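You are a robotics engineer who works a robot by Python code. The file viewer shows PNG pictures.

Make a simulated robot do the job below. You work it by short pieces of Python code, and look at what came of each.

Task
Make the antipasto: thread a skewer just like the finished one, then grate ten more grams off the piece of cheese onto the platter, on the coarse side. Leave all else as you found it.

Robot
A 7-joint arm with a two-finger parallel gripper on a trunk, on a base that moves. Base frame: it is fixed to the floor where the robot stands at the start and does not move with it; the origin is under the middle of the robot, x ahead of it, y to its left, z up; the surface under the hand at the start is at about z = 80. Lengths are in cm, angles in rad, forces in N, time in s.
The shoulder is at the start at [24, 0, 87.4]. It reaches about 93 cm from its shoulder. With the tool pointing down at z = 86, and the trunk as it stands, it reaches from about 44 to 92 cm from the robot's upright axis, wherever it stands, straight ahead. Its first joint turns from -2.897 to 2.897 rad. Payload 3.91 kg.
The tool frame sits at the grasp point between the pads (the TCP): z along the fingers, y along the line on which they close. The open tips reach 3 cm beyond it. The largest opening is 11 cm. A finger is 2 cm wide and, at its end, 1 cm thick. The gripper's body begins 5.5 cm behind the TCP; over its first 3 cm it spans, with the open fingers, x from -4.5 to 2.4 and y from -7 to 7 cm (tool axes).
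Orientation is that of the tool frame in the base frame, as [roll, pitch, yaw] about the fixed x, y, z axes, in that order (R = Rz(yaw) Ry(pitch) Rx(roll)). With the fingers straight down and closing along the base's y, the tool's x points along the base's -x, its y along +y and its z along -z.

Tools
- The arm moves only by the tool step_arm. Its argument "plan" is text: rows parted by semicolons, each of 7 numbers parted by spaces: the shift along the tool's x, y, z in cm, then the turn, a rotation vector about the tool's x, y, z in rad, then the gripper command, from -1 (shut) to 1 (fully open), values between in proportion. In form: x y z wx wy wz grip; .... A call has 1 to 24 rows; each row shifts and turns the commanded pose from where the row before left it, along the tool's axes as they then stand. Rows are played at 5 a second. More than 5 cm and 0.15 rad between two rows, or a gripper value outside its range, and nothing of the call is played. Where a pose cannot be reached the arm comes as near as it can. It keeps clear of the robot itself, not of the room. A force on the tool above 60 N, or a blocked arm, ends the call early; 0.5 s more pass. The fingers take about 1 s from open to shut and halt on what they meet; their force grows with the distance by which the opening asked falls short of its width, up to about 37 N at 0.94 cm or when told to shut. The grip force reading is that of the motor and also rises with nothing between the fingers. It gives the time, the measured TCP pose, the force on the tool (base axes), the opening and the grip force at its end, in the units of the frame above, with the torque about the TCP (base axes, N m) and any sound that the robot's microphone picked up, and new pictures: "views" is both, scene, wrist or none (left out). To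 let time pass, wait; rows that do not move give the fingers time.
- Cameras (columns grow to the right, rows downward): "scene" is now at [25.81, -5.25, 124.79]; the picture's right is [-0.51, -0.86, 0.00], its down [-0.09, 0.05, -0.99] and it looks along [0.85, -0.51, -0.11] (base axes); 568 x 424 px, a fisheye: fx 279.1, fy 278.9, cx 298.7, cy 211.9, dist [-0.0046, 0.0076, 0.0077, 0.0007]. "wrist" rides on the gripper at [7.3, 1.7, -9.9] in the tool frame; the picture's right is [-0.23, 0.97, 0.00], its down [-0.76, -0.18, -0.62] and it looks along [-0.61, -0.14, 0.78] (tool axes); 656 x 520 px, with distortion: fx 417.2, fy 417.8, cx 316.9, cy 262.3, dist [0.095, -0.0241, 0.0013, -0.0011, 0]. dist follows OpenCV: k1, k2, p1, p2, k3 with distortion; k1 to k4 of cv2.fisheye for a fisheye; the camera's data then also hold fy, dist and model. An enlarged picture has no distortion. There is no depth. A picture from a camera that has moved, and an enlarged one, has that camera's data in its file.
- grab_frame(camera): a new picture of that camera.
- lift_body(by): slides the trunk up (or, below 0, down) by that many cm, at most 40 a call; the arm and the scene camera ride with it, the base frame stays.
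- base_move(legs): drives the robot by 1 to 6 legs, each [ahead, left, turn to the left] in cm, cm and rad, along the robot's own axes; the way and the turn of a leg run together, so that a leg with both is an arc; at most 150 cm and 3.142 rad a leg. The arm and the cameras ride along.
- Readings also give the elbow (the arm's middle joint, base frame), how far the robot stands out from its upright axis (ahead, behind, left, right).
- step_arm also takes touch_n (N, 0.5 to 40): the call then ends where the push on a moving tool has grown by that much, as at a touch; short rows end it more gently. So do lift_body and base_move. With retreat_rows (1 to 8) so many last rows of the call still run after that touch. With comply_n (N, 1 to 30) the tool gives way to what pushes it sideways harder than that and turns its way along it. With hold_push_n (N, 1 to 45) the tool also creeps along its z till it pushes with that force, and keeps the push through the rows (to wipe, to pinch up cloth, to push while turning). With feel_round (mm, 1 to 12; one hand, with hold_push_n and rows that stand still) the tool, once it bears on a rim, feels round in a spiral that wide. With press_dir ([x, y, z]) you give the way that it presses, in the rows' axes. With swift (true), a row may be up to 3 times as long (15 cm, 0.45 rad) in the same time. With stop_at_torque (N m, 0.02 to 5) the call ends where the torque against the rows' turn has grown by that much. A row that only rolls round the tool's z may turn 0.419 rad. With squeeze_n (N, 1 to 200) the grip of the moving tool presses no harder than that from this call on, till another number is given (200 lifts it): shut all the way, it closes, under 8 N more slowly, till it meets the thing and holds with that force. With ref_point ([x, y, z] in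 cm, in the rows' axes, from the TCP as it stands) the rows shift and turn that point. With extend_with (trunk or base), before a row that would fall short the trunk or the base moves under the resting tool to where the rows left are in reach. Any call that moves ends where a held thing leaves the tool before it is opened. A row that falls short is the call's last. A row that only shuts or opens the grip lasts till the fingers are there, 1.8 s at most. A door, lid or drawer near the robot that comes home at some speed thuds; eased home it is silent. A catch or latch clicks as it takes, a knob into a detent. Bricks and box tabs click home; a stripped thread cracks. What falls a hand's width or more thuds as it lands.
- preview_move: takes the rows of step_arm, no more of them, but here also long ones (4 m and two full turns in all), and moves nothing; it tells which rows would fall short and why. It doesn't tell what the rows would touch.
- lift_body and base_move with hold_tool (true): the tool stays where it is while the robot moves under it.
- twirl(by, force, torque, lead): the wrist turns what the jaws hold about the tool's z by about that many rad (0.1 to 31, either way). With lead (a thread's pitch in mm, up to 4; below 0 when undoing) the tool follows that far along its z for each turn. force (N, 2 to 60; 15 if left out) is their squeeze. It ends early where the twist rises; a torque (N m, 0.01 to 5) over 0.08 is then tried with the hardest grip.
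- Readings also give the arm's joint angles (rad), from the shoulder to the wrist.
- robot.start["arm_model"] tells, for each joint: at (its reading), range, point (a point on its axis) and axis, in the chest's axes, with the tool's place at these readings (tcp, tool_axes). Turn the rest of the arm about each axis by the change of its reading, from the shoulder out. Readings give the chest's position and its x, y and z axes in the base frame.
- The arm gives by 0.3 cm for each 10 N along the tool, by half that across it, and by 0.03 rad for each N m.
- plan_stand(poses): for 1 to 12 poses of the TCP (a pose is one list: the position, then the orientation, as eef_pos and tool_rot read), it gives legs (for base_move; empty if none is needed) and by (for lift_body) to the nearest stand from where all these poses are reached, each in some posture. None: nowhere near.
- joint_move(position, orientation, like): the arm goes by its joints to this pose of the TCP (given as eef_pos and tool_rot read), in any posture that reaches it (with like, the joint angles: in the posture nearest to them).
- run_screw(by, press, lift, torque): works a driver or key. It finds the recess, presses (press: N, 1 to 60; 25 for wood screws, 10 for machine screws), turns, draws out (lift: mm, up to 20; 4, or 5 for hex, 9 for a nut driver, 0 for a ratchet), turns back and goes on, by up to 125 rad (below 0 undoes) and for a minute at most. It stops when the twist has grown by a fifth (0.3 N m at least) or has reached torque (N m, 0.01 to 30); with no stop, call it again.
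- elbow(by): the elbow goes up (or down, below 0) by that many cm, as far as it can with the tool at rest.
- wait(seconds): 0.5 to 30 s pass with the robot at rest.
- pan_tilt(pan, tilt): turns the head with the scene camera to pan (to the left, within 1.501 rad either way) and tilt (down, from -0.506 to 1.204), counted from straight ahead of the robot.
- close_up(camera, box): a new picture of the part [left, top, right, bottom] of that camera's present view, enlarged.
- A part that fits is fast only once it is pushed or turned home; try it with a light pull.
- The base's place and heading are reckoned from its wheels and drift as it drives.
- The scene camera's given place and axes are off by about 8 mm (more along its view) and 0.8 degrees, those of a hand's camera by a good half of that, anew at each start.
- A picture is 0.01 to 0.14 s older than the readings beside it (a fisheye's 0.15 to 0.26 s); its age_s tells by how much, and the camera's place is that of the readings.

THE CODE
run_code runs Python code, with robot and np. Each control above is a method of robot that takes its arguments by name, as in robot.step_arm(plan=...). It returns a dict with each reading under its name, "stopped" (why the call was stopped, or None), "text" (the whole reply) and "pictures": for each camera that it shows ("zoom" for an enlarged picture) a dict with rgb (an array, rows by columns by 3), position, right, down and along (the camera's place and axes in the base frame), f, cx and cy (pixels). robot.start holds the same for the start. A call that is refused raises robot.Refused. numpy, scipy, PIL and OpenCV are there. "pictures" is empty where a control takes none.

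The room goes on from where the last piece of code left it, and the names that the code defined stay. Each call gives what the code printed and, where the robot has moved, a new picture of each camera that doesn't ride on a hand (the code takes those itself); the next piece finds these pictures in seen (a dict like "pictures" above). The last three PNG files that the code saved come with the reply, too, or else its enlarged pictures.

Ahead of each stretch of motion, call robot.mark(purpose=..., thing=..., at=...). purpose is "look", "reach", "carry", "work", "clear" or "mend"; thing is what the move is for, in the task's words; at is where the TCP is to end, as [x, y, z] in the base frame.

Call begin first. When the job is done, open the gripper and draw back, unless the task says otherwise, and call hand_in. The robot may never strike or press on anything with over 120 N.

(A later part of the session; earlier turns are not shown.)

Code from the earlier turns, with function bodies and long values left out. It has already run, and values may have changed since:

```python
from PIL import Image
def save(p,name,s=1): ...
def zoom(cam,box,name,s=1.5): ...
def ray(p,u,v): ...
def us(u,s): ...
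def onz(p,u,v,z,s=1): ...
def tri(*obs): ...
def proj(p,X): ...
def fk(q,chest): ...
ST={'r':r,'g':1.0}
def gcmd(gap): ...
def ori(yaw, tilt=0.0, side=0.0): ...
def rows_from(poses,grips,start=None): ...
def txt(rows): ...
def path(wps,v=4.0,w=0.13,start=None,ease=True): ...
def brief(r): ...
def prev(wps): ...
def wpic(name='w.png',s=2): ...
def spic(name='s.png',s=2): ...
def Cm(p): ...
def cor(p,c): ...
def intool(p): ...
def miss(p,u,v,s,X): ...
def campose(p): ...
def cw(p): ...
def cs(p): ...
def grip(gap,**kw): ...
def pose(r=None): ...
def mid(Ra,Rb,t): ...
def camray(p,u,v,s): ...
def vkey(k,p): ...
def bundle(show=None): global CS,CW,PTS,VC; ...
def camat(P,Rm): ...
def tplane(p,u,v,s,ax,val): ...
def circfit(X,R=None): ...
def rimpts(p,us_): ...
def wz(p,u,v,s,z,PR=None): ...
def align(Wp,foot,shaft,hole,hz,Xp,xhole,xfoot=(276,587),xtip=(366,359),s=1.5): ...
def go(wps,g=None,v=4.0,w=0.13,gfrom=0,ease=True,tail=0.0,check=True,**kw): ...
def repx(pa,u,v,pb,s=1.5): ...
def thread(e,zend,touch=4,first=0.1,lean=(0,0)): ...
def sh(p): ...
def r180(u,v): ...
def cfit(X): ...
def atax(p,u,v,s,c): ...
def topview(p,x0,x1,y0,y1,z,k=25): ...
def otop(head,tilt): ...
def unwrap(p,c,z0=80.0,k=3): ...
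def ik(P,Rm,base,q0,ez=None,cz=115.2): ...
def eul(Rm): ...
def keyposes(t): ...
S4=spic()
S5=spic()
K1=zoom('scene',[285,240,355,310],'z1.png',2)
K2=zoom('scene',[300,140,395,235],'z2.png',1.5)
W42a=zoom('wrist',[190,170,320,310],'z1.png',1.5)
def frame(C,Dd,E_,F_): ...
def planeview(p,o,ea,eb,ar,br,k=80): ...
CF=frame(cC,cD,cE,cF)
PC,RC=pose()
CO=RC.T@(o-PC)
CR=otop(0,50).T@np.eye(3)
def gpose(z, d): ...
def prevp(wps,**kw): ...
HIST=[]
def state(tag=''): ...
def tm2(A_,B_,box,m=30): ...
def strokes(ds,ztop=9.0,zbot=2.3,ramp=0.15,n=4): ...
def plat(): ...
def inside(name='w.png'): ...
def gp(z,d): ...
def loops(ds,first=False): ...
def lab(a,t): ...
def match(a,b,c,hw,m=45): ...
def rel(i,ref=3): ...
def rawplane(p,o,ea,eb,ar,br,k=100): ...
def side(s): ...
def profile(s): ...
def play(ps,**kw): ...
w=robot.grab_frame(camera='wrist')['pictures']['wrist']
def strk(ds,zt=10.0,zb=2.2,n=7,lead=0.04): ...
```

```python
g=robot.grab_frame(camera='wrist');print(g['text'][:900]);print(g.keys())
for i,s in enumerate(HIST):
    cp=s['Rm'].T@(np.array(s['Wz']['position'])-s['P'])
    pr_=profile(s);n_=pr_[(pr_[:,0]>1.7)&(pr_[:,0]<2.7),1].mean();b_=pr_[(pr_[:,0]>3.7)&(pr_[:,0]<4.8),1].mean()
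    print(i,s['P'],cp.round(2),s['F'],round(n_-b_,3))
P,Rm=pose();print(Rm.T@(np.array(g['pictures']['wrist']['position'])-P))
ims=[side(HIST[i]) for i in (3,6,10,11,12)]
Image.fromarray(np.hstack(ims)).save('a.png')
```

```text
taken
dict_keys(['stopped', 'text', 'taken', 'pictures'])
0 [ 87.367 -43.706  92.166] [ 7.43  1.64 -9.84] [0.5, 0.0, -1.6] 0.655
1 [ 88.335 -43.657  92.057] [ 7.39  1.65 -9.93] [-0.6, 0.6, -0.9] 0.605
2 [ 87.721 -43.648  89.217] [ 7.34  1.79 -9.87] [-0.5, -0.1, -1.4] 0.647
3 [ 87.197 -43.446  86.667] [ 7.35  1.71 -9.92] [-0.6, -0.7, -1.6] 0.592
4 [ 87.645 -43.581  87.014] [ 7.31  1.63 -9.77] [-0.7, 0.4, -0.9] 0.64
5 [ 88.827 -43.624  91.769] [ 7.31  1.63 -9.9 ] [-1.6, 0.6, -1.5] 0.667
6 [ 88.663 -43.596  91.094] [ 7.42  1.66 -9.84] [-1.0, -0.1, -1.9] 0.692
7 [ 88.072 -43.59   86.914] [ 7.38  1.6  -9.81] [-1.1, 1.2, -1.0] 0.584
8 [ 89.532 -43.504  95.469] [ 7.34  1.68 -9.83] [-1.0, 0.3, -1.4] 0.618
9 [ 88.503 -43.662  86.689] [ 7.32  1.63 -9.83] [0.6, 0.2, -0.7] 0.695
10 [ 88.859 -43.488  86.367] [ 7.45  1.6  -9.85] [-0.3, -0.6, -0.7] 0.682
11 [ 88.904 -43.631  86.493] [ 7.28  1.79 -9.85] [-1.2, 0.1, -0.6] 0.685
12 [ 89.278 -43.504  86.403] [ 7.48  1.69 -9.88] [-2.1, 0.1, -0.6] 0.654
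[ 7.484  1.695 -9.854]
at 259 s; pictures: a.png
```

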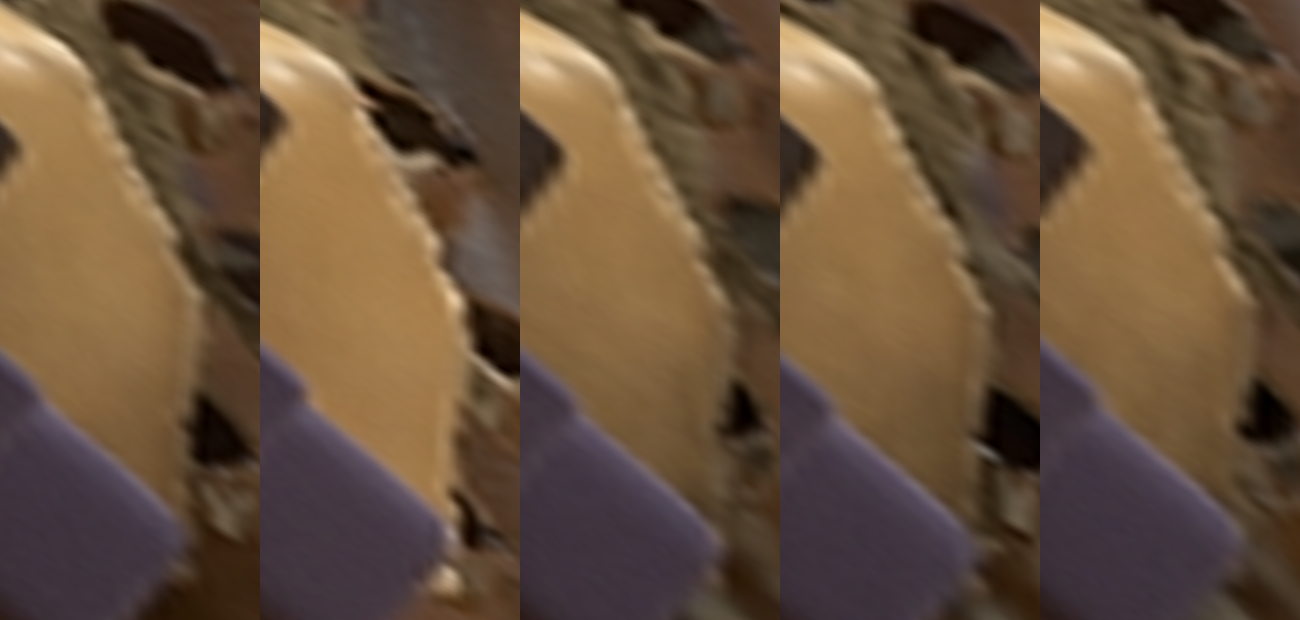

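```python
def lp(ds,n=7,first=False,last=False,zt=10.7,zb=3.6,cl=0.35,k=0.0):
    st=ST.get('cmd') or pose();calls=[];cur=[]
    up=lambda d:[gp(zb-1+(zt+1.1-zb+1)*t,d-c) for t,c in ((1/3,0.7),(2/3,0.7),(1,cl))]
    if first: calls.append([gp(zb-1,ds[0]-0.5)]+up(ds[0]))
    for j,d in enumerate(ds):
        ps=[gp(z,d+k*(7-z)) for z in np.linspace(zt,zb,n+1)]
        ps+=[gp(2.2,d-0.06+k*(7-zb))] if (last and j==len(ds)-1) else [gp(zb-1,d-cl)]+up(d)
        if len(cur)+len(ps)>24: calls.append(cur);cur=[]
        cur+=ps
    calls.append(cur)
    for ps in calls:
        r=robot.step_arm(plan=txt(rows_from(ps,[ST['g']]*len(ps),st)),views='none');ST['r']=r;st=ps[-1]
        bad=r['stopped'] or 'out of reach' in r['text']
        ex=[l for l in r['text'].split('\n') if 'sound' in l or 'heard' in l]
        print(' ',r['t'],'F',r['contact_force'],'err',(pose()[0]-st[0]).round(2),ex)
        if bad: break
    ST['cmd']=None if bad else st;brief(r);return r
robot.mark(purpose='work',thing='grate the cheese on the coarse side',at=[float(x) for x in gp(2.2,2.55)[0]])
lp(2.26+0.03*np.arange(12),first=True,last=True)
state('s35');plat();rel(len(HIST)-1);I6=inside()
```

```text
260.6 F [-0.3, 0.0, -1.6] err [-0.08  0.02 -0.33] []
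  266.2 F [-0.1, 0.9, -2.0] err [ 0.25  0.07 -0.33] []
  271.7 F [-0.2, -0.1, -2.1] err [ 0.06 -0.06 -0.21] []
  277.2 F [1.3, -0.1, -1.9] err [-0.08 -0.02 -0.01] []
  282.7 F [-0.5, -0.8, -1.7] err [ 0.15 -0.14 -0.07] []
  288.2 F [-0.1, 0.2, -1.0] err [ 0.05 -0.17 -0.38] []
  293.2 F [-1.3, 0.4, -0.7] err [-0.1  -0.21 -0.29] []
t 293.2 pos [89.52, -43.77, 86.28] rot [-3.141, -0.622, -0.09] F [-1.3, 0.4, -0.7] T [-0.02, 0.03, 0.03] gap 4.37 29.6 
 q [1.408, 1.7, -2.056, 1.421, -1.211, 0.501, -0.213] elb [46.12, -32.67, 118.16] stop None
  >> joints allow a turn about the tool's z of: [4.014, -2.793]
s35 z 1.28 d 2.51 lat -0.12 handle [ 2.52 -0.05] collar [ 2.96 -0.33] foot [ 2.76 -0.14] platter [1.56 1.89]
[('table', array([ 0.1, -0.1])), ('shredL', array([ 0.83, -1.39])), ('shredF', array([ 1.3 , -1.72])), ('shredB', array([ 1.46, -0.28]))]
13 tooth in cheese frame [6.552 1.729 5.376] miss 0.055 [0.86 0.87 0.89]
at 295 s; pictures: scene, z2.png, a.png, w.png
```

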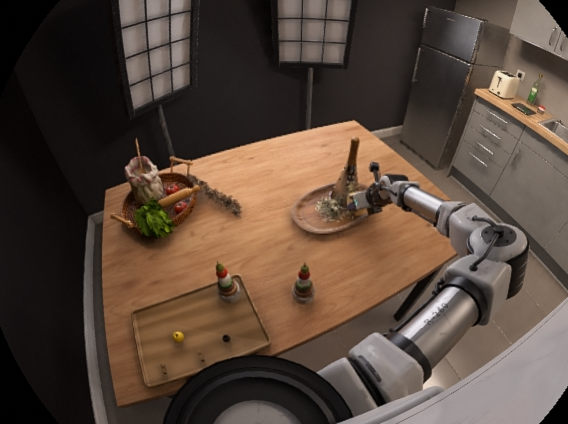

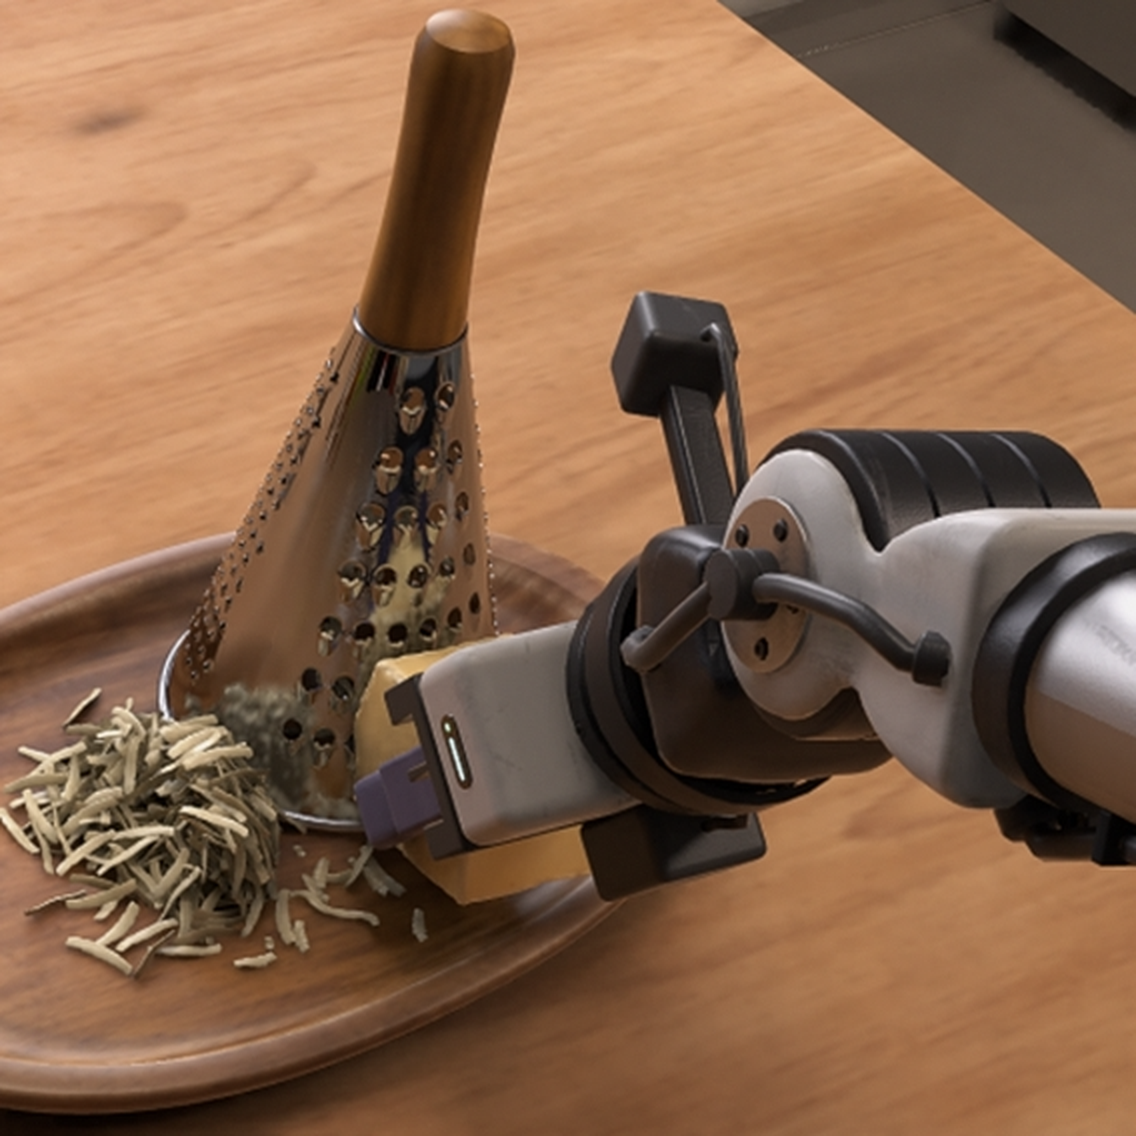

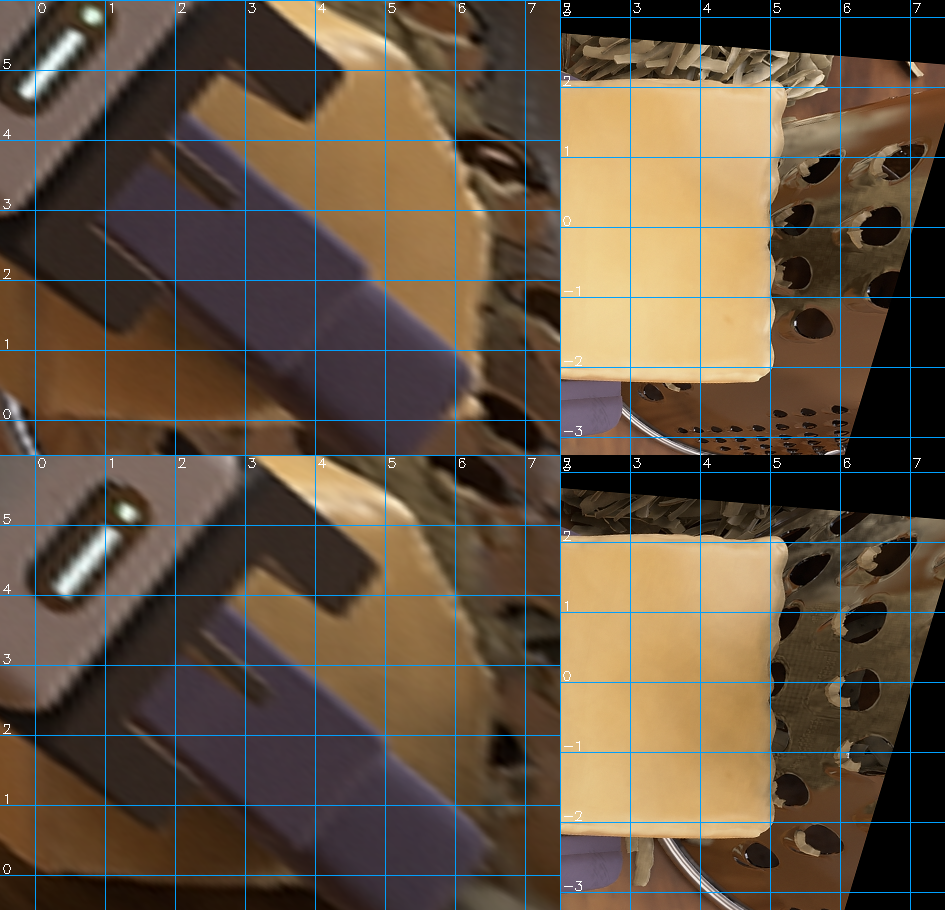

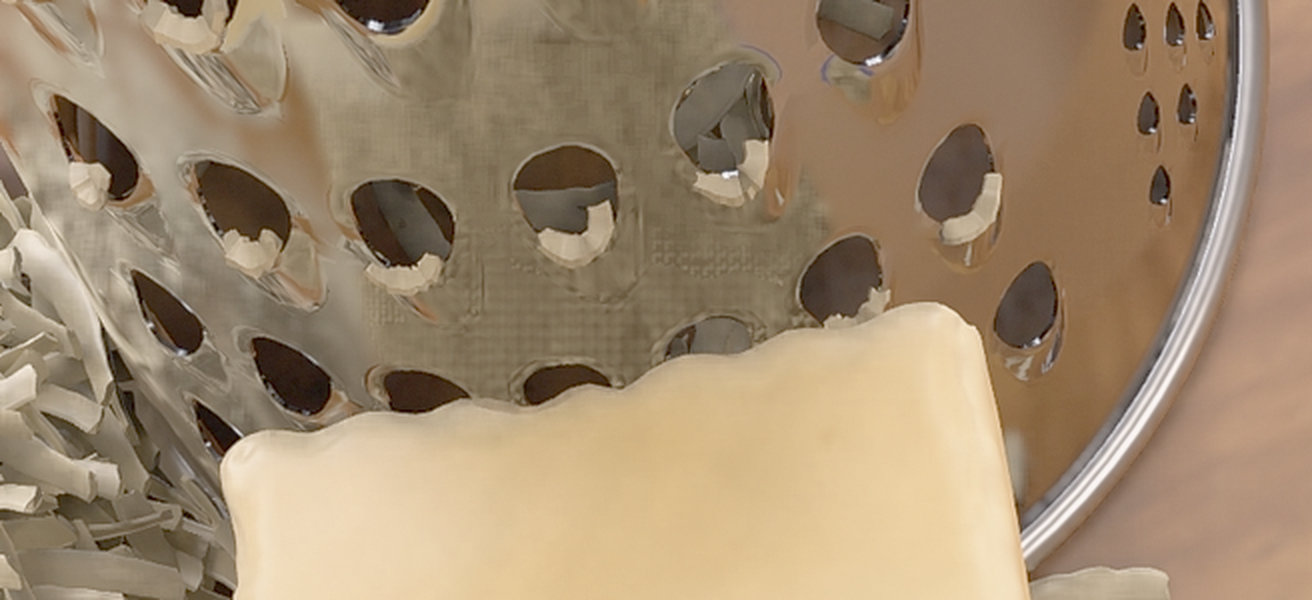

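```python
cam=np.array(seen['scene']['position']);print(cam)
PL=np.array([82,-44,96.]);RL=otop(45,8)
nn=RL@CR[:,0];X=PL+RL@(CO+CR@[6.1,0,1.5]);dv=(cam-X)/np.linalg.norm(cam-X);print(nn,dv,nn@dv)
print(prevp([gp(6,1.7),gp(10.5,1.7),(PL,RL)]))
def wfull():
    return robot.close_up(camera='wrist',box=[130,0,430,235])['pictures']['zoom']
INS=[I6]
robot.mark(purpose='look',thing='grated cheese and the worn face of the cheese',at=[float(x) for x in gp(10.5,1.7)[0]])
play([gp(2.8,2.0),gp(6.3,1.7)]);INS.append(inside('w1.png'))
play([gp(8.4,1.7),gp(10.5,1.7)]);INS.append(inside('w2.png'))
```

```text
[ 43.05   0.25 145.54]
[ 0.525  0.525 -0.669] [-0.51   0.534  0.674] -0.43840598312595785
every row is in reach
t 300.5 pos [89.65, -43.88, 90.58] rot [-3.141, -0.622, -0.09] F [-0.8, -0.1, -1.4] T [-0.01, 0.0, -0.01] gap 4.37 30.1 
 q [1.428, 1.763, -2.009, 1.449, -1.176, 0.555, -0.204] elb [45.69, -32.7, 120.38] stop None
  >> joints allow a turn about the tool's z of: [4.014, -2.793]
t 301.8 pos [90.6, -43.76, 95.1] rot [3.14, -0.622, -0.09] F [1.1, 0.7, -1.0] T [0.01, 0.02, 0.01] gap 4.37 29.4 
 q [1.421, 1.819, -1.955, 1.44, -1.136, 0.621, -0.201] elb [45.82, -32.0, 122.42] stop None
  >> joints allow a turn about the tool's z of: [3.84, -2.793]
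at 302 s; pictures: scene, w1.png, w2.png
```

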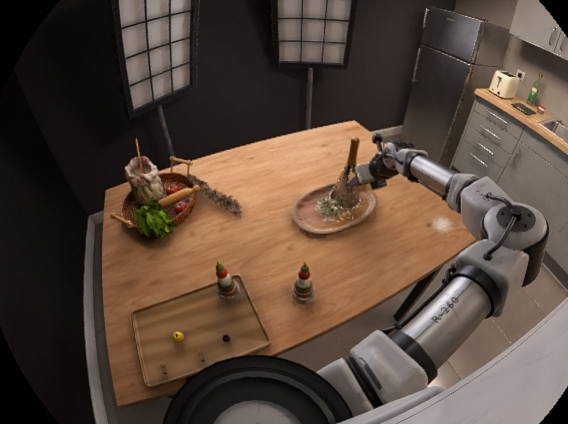

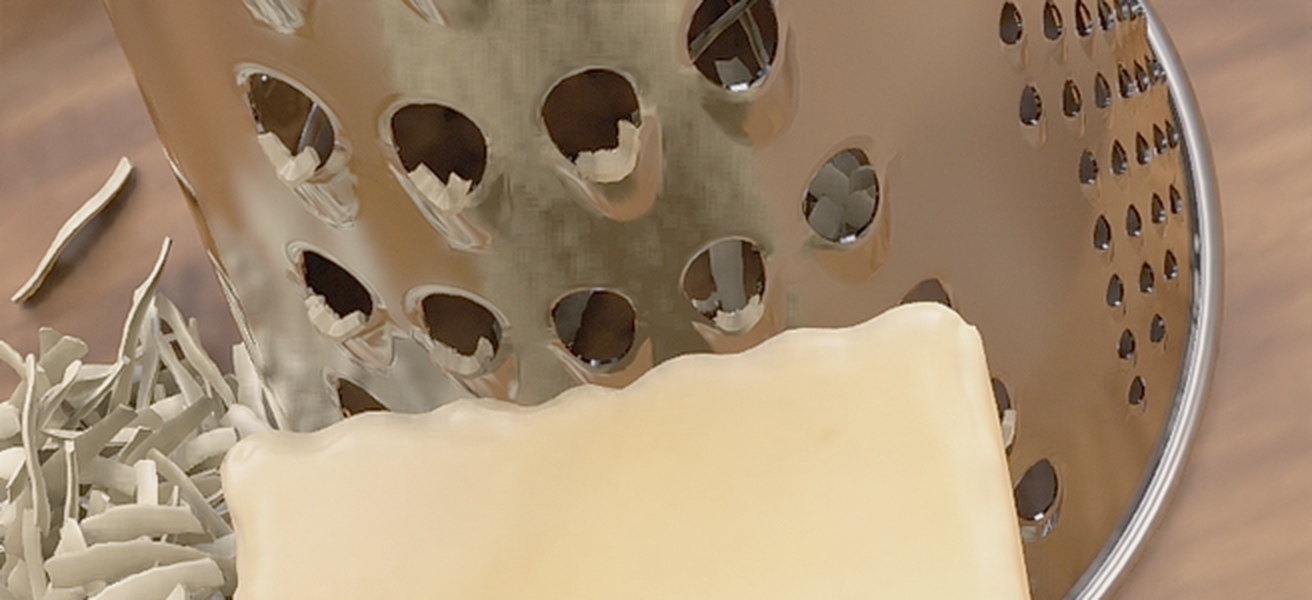

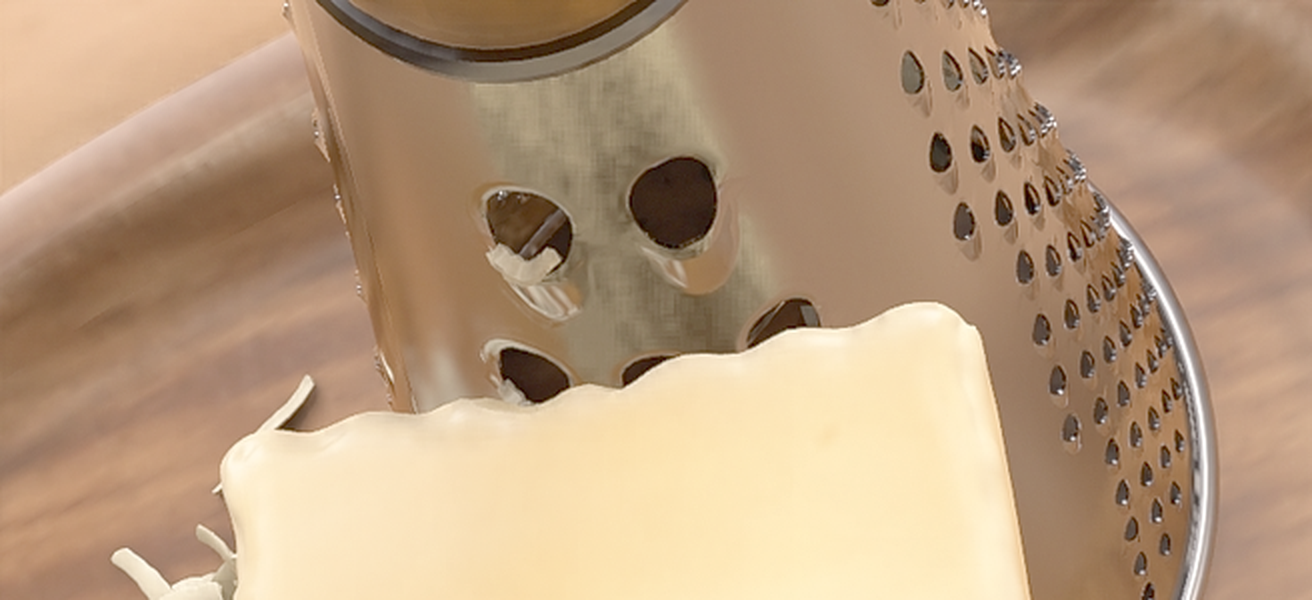

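```python
K5=zoom('scene',[315,160,385,230],'z1.png',2)
K6=zoom('scene',[415,200,465,250],'z2.png',1)
Image.fromarray(np.hstack([S5['rgb'],S4['rgb']])).save('a.png')
PL=np.array([84,-44,97.]);RL=otop(40,85)
nn=RL@CR[:,0];X=PL+RL@(CO+CR@[6.1,0,1.5]);dv=(cam-X)/np.linalg.norm(cam-X);print(nn,dv,nn@dv,(RL@CR).T@dv)
print(prevp([(PL,RL)]))
```

```text
[0.628 0.527 0.574] [-0.579  0.537  0.614] 0.271475585926619 [0.271 0.783 0.559]
every row is in reach
at 308 s; pictures: scene, z1.png, z2.png, a.png
```

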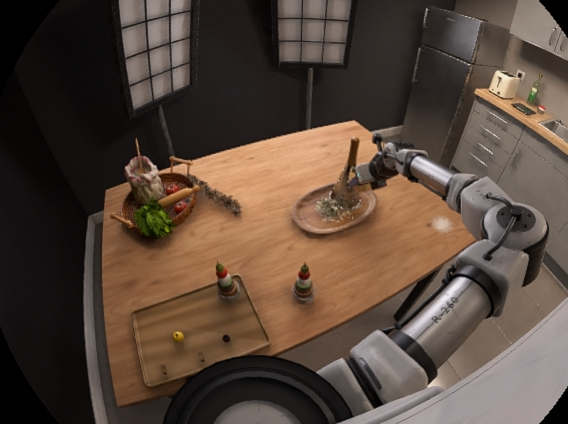

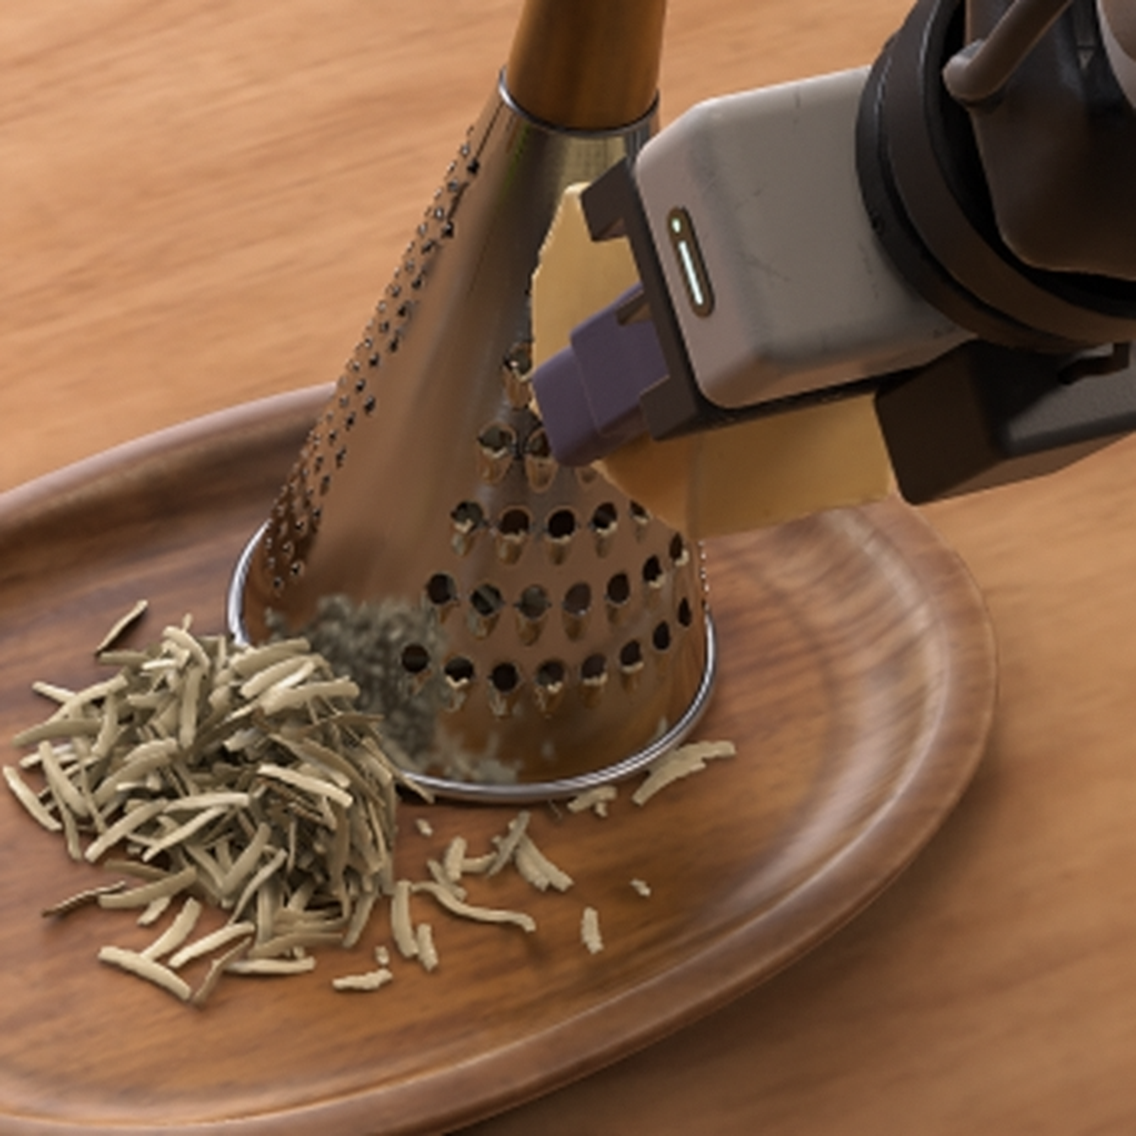

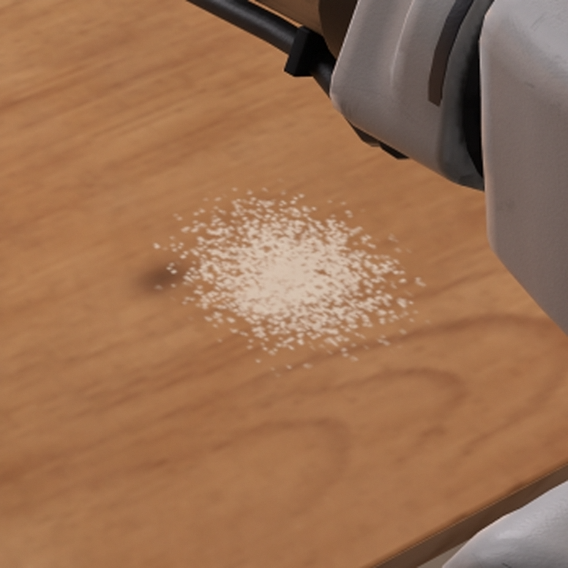

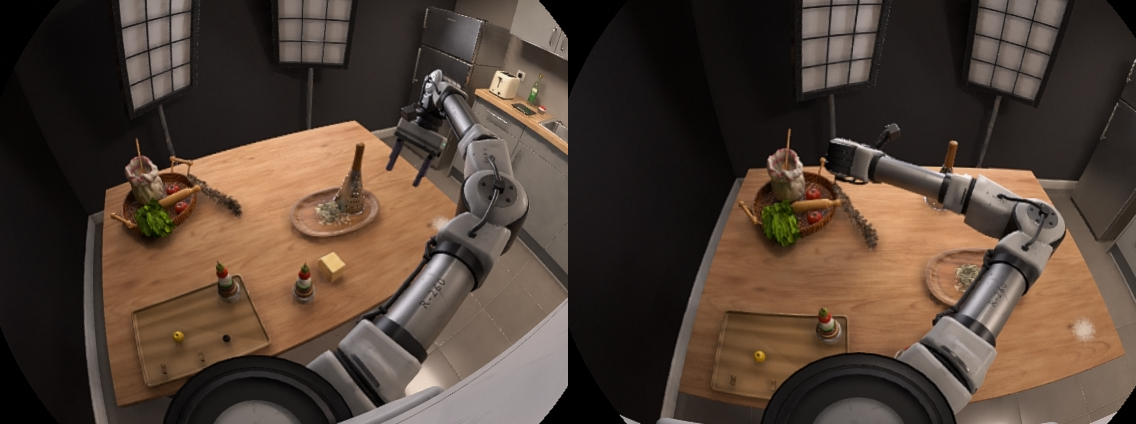

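```python
PL=np.array([84,-44,98.]);RL=otop(48,85)
robot.mark(purpose='look',thing='worn face of the cheese',at=[84,-44,98])
go([(PL,RL)],v=3,w=0.14)
def nosepic(name='z1.png'):
    P,Rm=pose();S=spic();u,v=proj(cs(S),P+Rm@(CO+CR@[5.5,0,2.6]))
    k=zoom('scene',[int(u-22),int(v-22),int(u+22),int(v+22)],name,2);return dict(K=k,P=P,Rm=Rm,o=P+Rm@CO,Rf=Rm@CR)
N1=nosepic()
```

```text
t 310.3 pos [84.02, -44.05, 97.67] rot [3.112, -1.483, 0.864] F [-0.9, 0.9, -1.6] T [-0.01, 0.03, -0.03] gap 4.37 30.2 
 q [1.351, 1.227, -1.269, 0.693, -0.541, 1.653, -1.662] elb [48.15, -30.65, 103.97] stop None
  >> joints allow a turn about the tool's z of: [5.061, -1.396]
 err [ 0.052 -0.056 -0.35 ] [-0.002 -0.002 -0.002] rows 10
at 311 s; pictures: scene, s.png, z1.png
```

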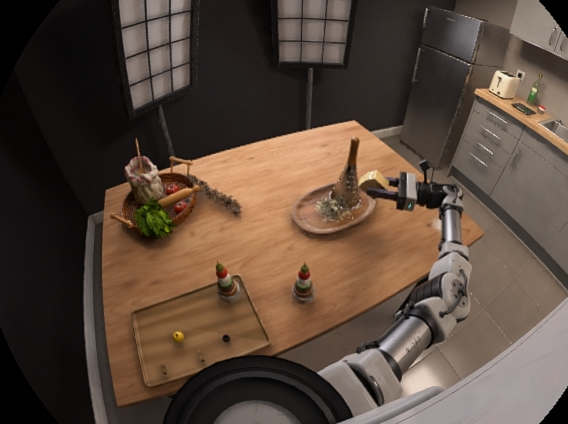

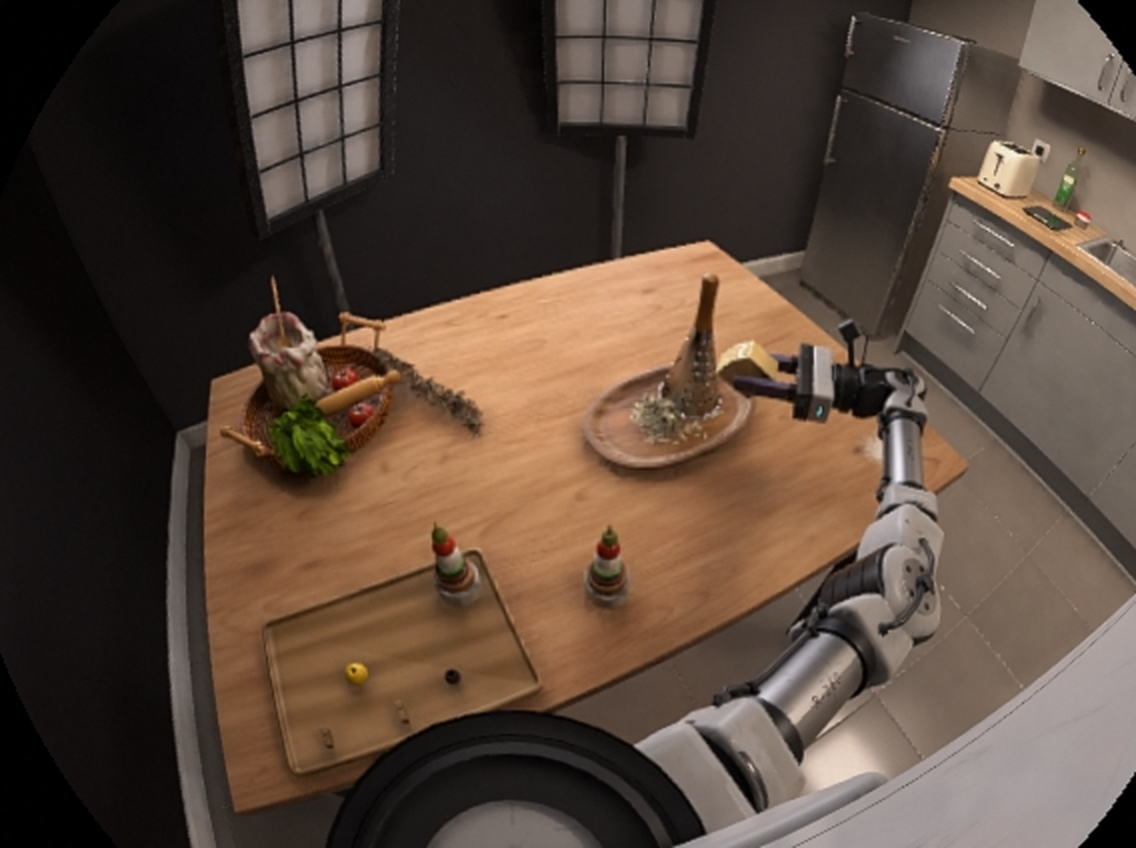

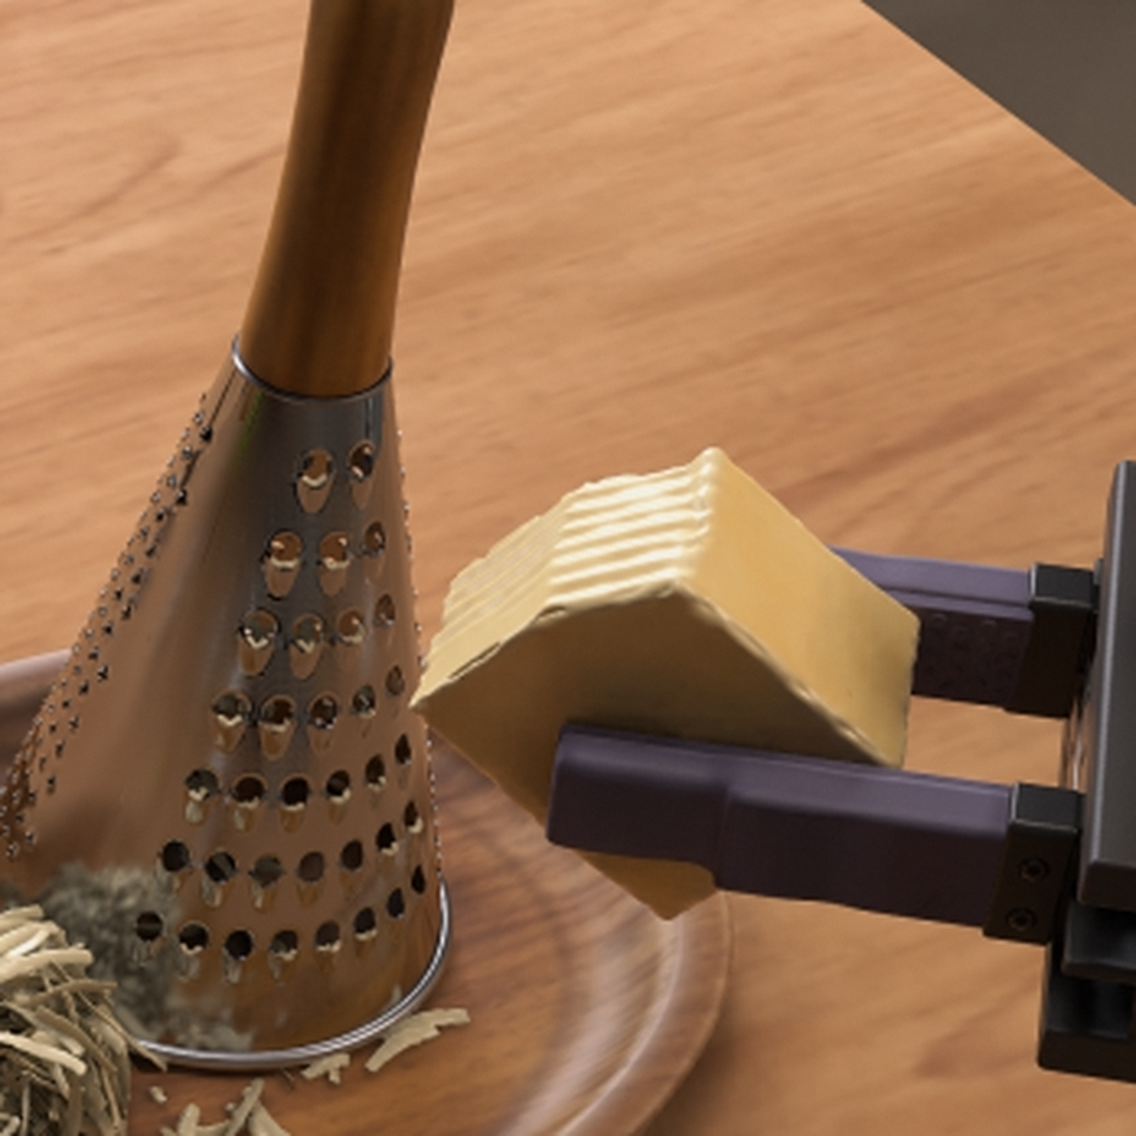

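```python
Image.fromarray(W42a['rgb']).resize((1312,1040),Image.LANCZOS).save('a.png')
S=seen['scene'];u,v=proj(cs(S),N1['o']+N1['Rf']@[5.8,0,2.4])
ks=[robot.close_up(camera='scene',box=[int(u-13),int(v-13),int(u+13),int(v+13)])['pictures']['zoom'] for _ in range(2)]
N1['Kz']=ks[0];Image.fromarray(ks[0]['rgb']).resize((1136,1136),Image.LANCZOS).save('z1.png')
im=planeview(cs(ks[0]),N1['o']+6.1*N1['Rf'][:,0],N1['Rf'][:,1],N1['Rf'][:,2],(-4,4),(-1.5,5.5),k=110);Image.fromarray(im).save('z2.png')
```

```text
at 316 s; pictures: a.png, z1.png, z2.png
```

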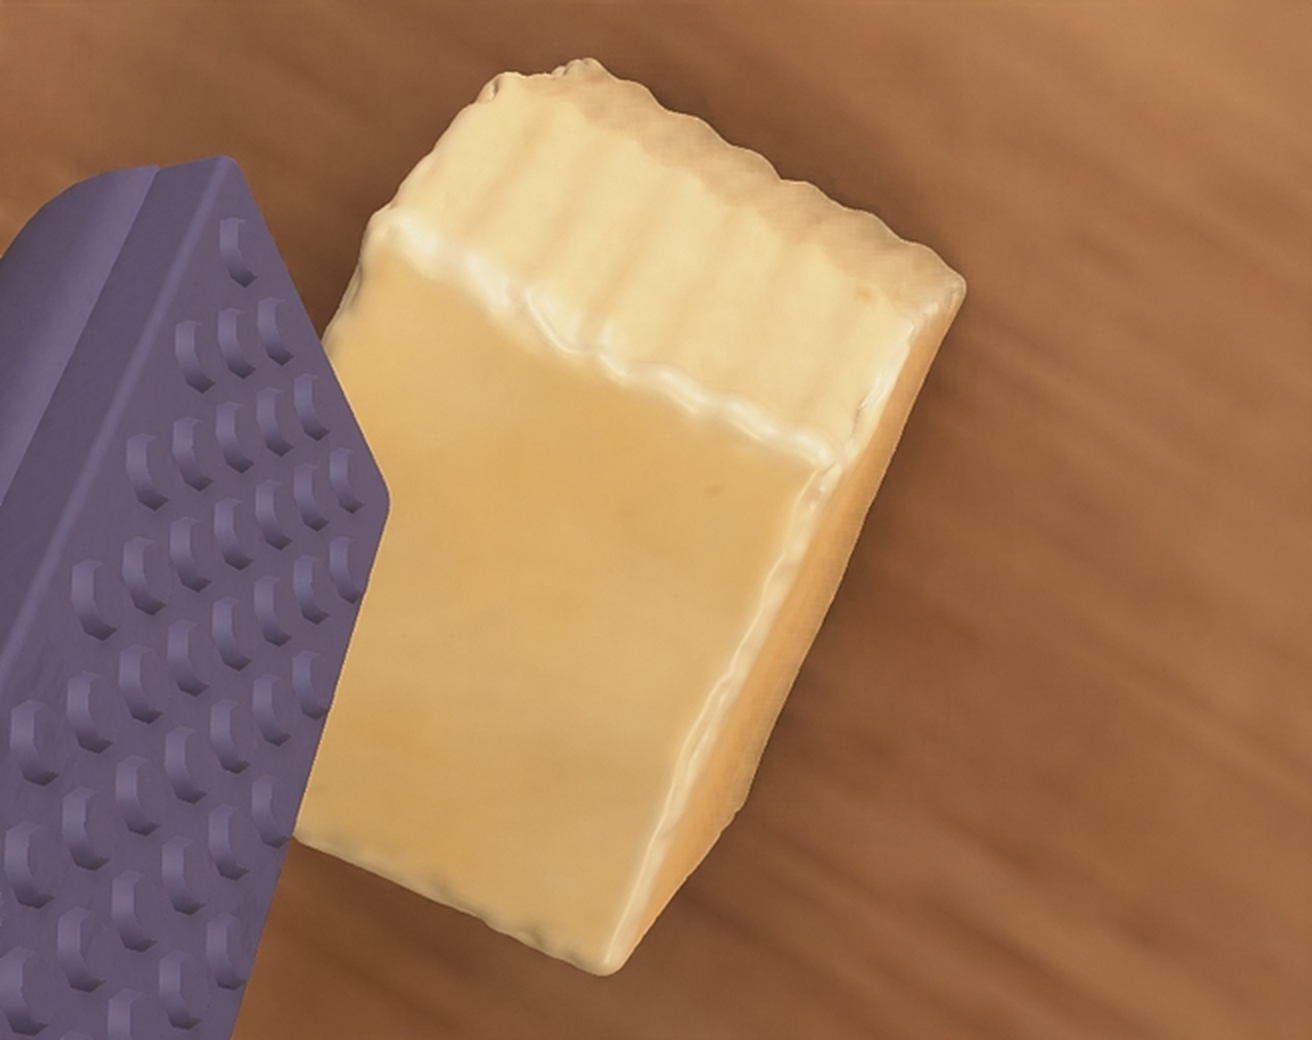

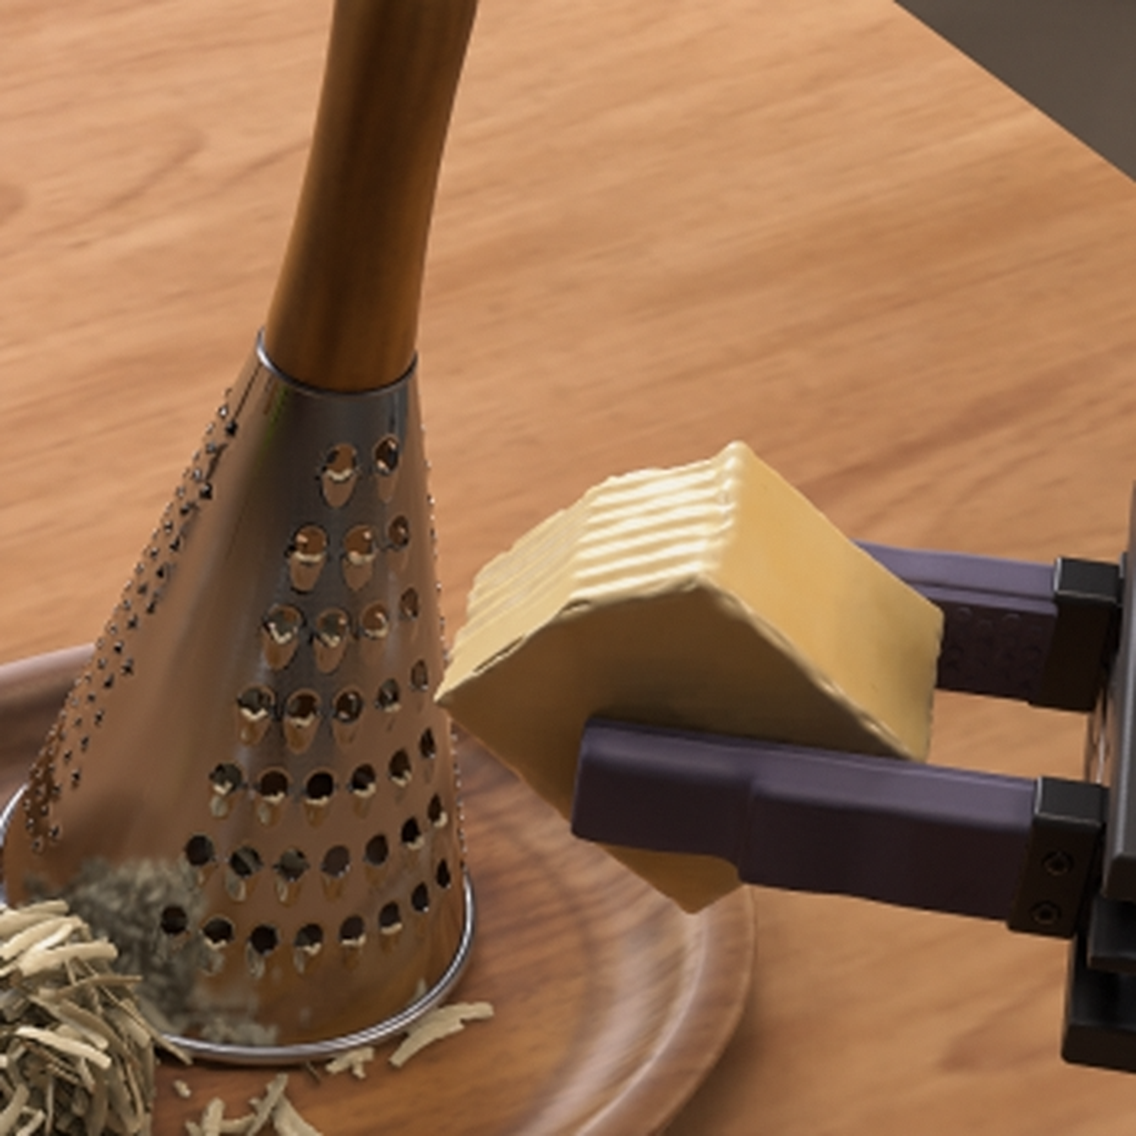

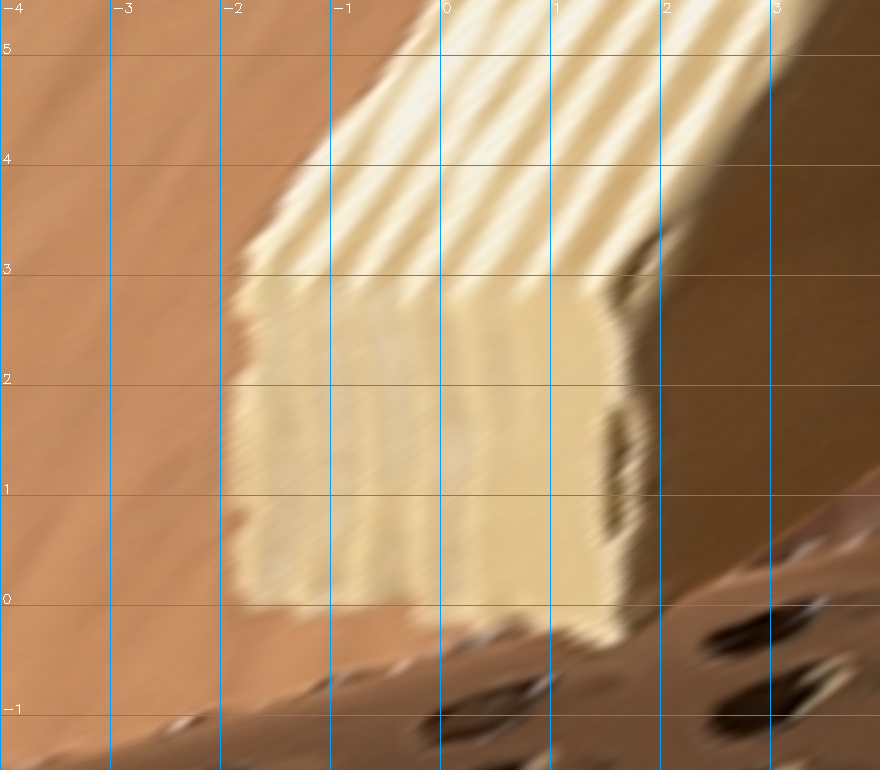

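```python
a=planeview(cs(N1['Kz']),N1['o']+2.15*N1['Rf'][:,1],N1['Rf'][:,0],N1['Rf'][:,2],(-.5,7.5),(-.5,6),k=80)
print(type(CF),CF if not isinstance(CF,dict) else CF.keys())
o0=PC+RC@CO;R0f=RC@CR
ims=[a]
for K in (K1,K2,HIST[0]['Kz']):
    oo,RR=(o0,R0f) if K is not HIST[0]['Kz'] else (HIST[0]['o'],HIST[0]['Rf'])
    ims.append(planeview(cs(K),oo+2.15*RR[:,1],RR[:,0],RR[:,2],(-.5,7.5),(-.5,6),k=80))
Image.fromarray(np.vstack([np.hstack(ims[:2]),np.hstack(ims[2:])])).save('a.png')
# which earlier enlarged pictures show the cheese on the table
for n,p in list(globals().items()):
    if isinstance(p,dict) and 'rgb' in p and 'position' in p and p.get('f',0)>700:
        d=o0+R0f@[3,0,2.6]-np.array(p['position']);z=d@np.array(p['along'])
        if z>0:
            u=d@np.array(p['right'])/z*p['f']+p['cx'];v=d@np.array(p['down'])/z*p['f']+p['cy']
            if 0<u<p['rgb'].shape[1] and 0<v<p['rgb'].shape[0]: print(n,round(p['f']/z,1),(R0f.T@-d/np.linalg.norm(d)).round(2))
```

```text
<class 'tuple'> (array([ 72.392, -26.085,  80.   ]), array([[ 0.989, -0.15 ,  0.   ],
       [ 0.15 ,  0.989,  0.   ],
       [ 0.   ,  0.   ,  1.   ]]))
Z5 17.1 [-0.66  0.51  0.55]
Z7 21.1 [-0.73  0.39  0.56]
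Z8 21.4 [-0.73  0.39  0.56]
G2 15.1 [-0.58  0.44  0.69]
Y6 22.5 [-0.58  0.44  0.69]
W4a 31.0 [-0.56  0.69  0.46]
W4c 56.3 [-0.56  0.69  0.46]
Y7 22.7 [-0.58  0.44  0.69]
c7 22.5 [-0.58  0.43  0.69]
Y8 22.7 [-0.58  0.44  0.69]
X5 22.2 [-0.37  0.41  0.83]
X7 28.4 [-0.37  0.41  0.83]
Y9 22.7 [-0.58  0.44  0.69]
Y10 22.7 [-0.58  0.44  0.69]
Y11 18.7 [-0.53  0.4   0.75]
X1 19.0 [-0.37  0.41  0.83]
W13 25.9 [-0.08  0.5   0.86]
X3 22.2 [-0.37  0.41  0.83]
X4 22.2 [-0.37  0.41  0.83]
W14 25.9 [-0.08  0.5   0.86]
W15 28.8 [-0.09  0.56  0.82]
W16 29.5 [-0.11  0.69  0.71]
X6 22.2 [-0.37  0.41  0.83]
W19 28.7 [-0.09  0.56  0.82]
X8 22.2 [-0.37  0.41  0.83]
W20 29.4 [-0.1   0.69  0.71]
X9 22.2 [-0.37  0.41  0.83]
X10 22.2 [-0.37  0.41  0.83]
W22 28.6 [-0.09  0.56  0.82]
X11 22.3 [-0.37  0.41  0.83]
W23 29.5 [-0.1   0.69  0.71]
X12 22.3 [-0.37  0.41  0.83]
X13 22.3 [-0.37  0.41  0.83]
W26 28.3 [-0.08  0.55  0.83]
X15 22.2 [-0.37  0.41  0.83]
W27 29.8 [-0.11  0.7   0.71]
X16 22.3 [-0.37  0.41  0.83]
X17 22.2 [-0.37  0.41  0.83]
PL0 17.8 [-0.37  0.41  0.83]
W29 28.7 [-0.09  0.55  0.83]
X18 22.2 [-0.37  0.41  0.83]
W30 27.9 [-0.1   0.65  0.75]
X19 22.3 [-0.37  0.41  0.83]
X20 20.1 [-0.37  0.41  0.83]
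W32 28.8 [-0.02  0.46  0.89]
X21 22.2 [-0.37  0.41  0.83]
W33 32.9 [-0.02  0.51  0.86]
X22 22.2 [-0.37  0.41  0.83]
X23 14.6 [-0.37  0.41  0.83]
G7b 26.7 [-0.21  0.34  0.92]
K1 28.6 [-0.36  0.41  0.83]
W42a 52.9 [ 0.27 -0.14  0.95]
W43a 56.5 [-0.23 -0.09  0.97]
K3 19.9 [-0.36  0.41  0.84]
W44 67.1 [-0.32 -0.13  0.94]
k 13.9 [-0.36  0.41  0.84]
at 316 s; pictures: a.png
```

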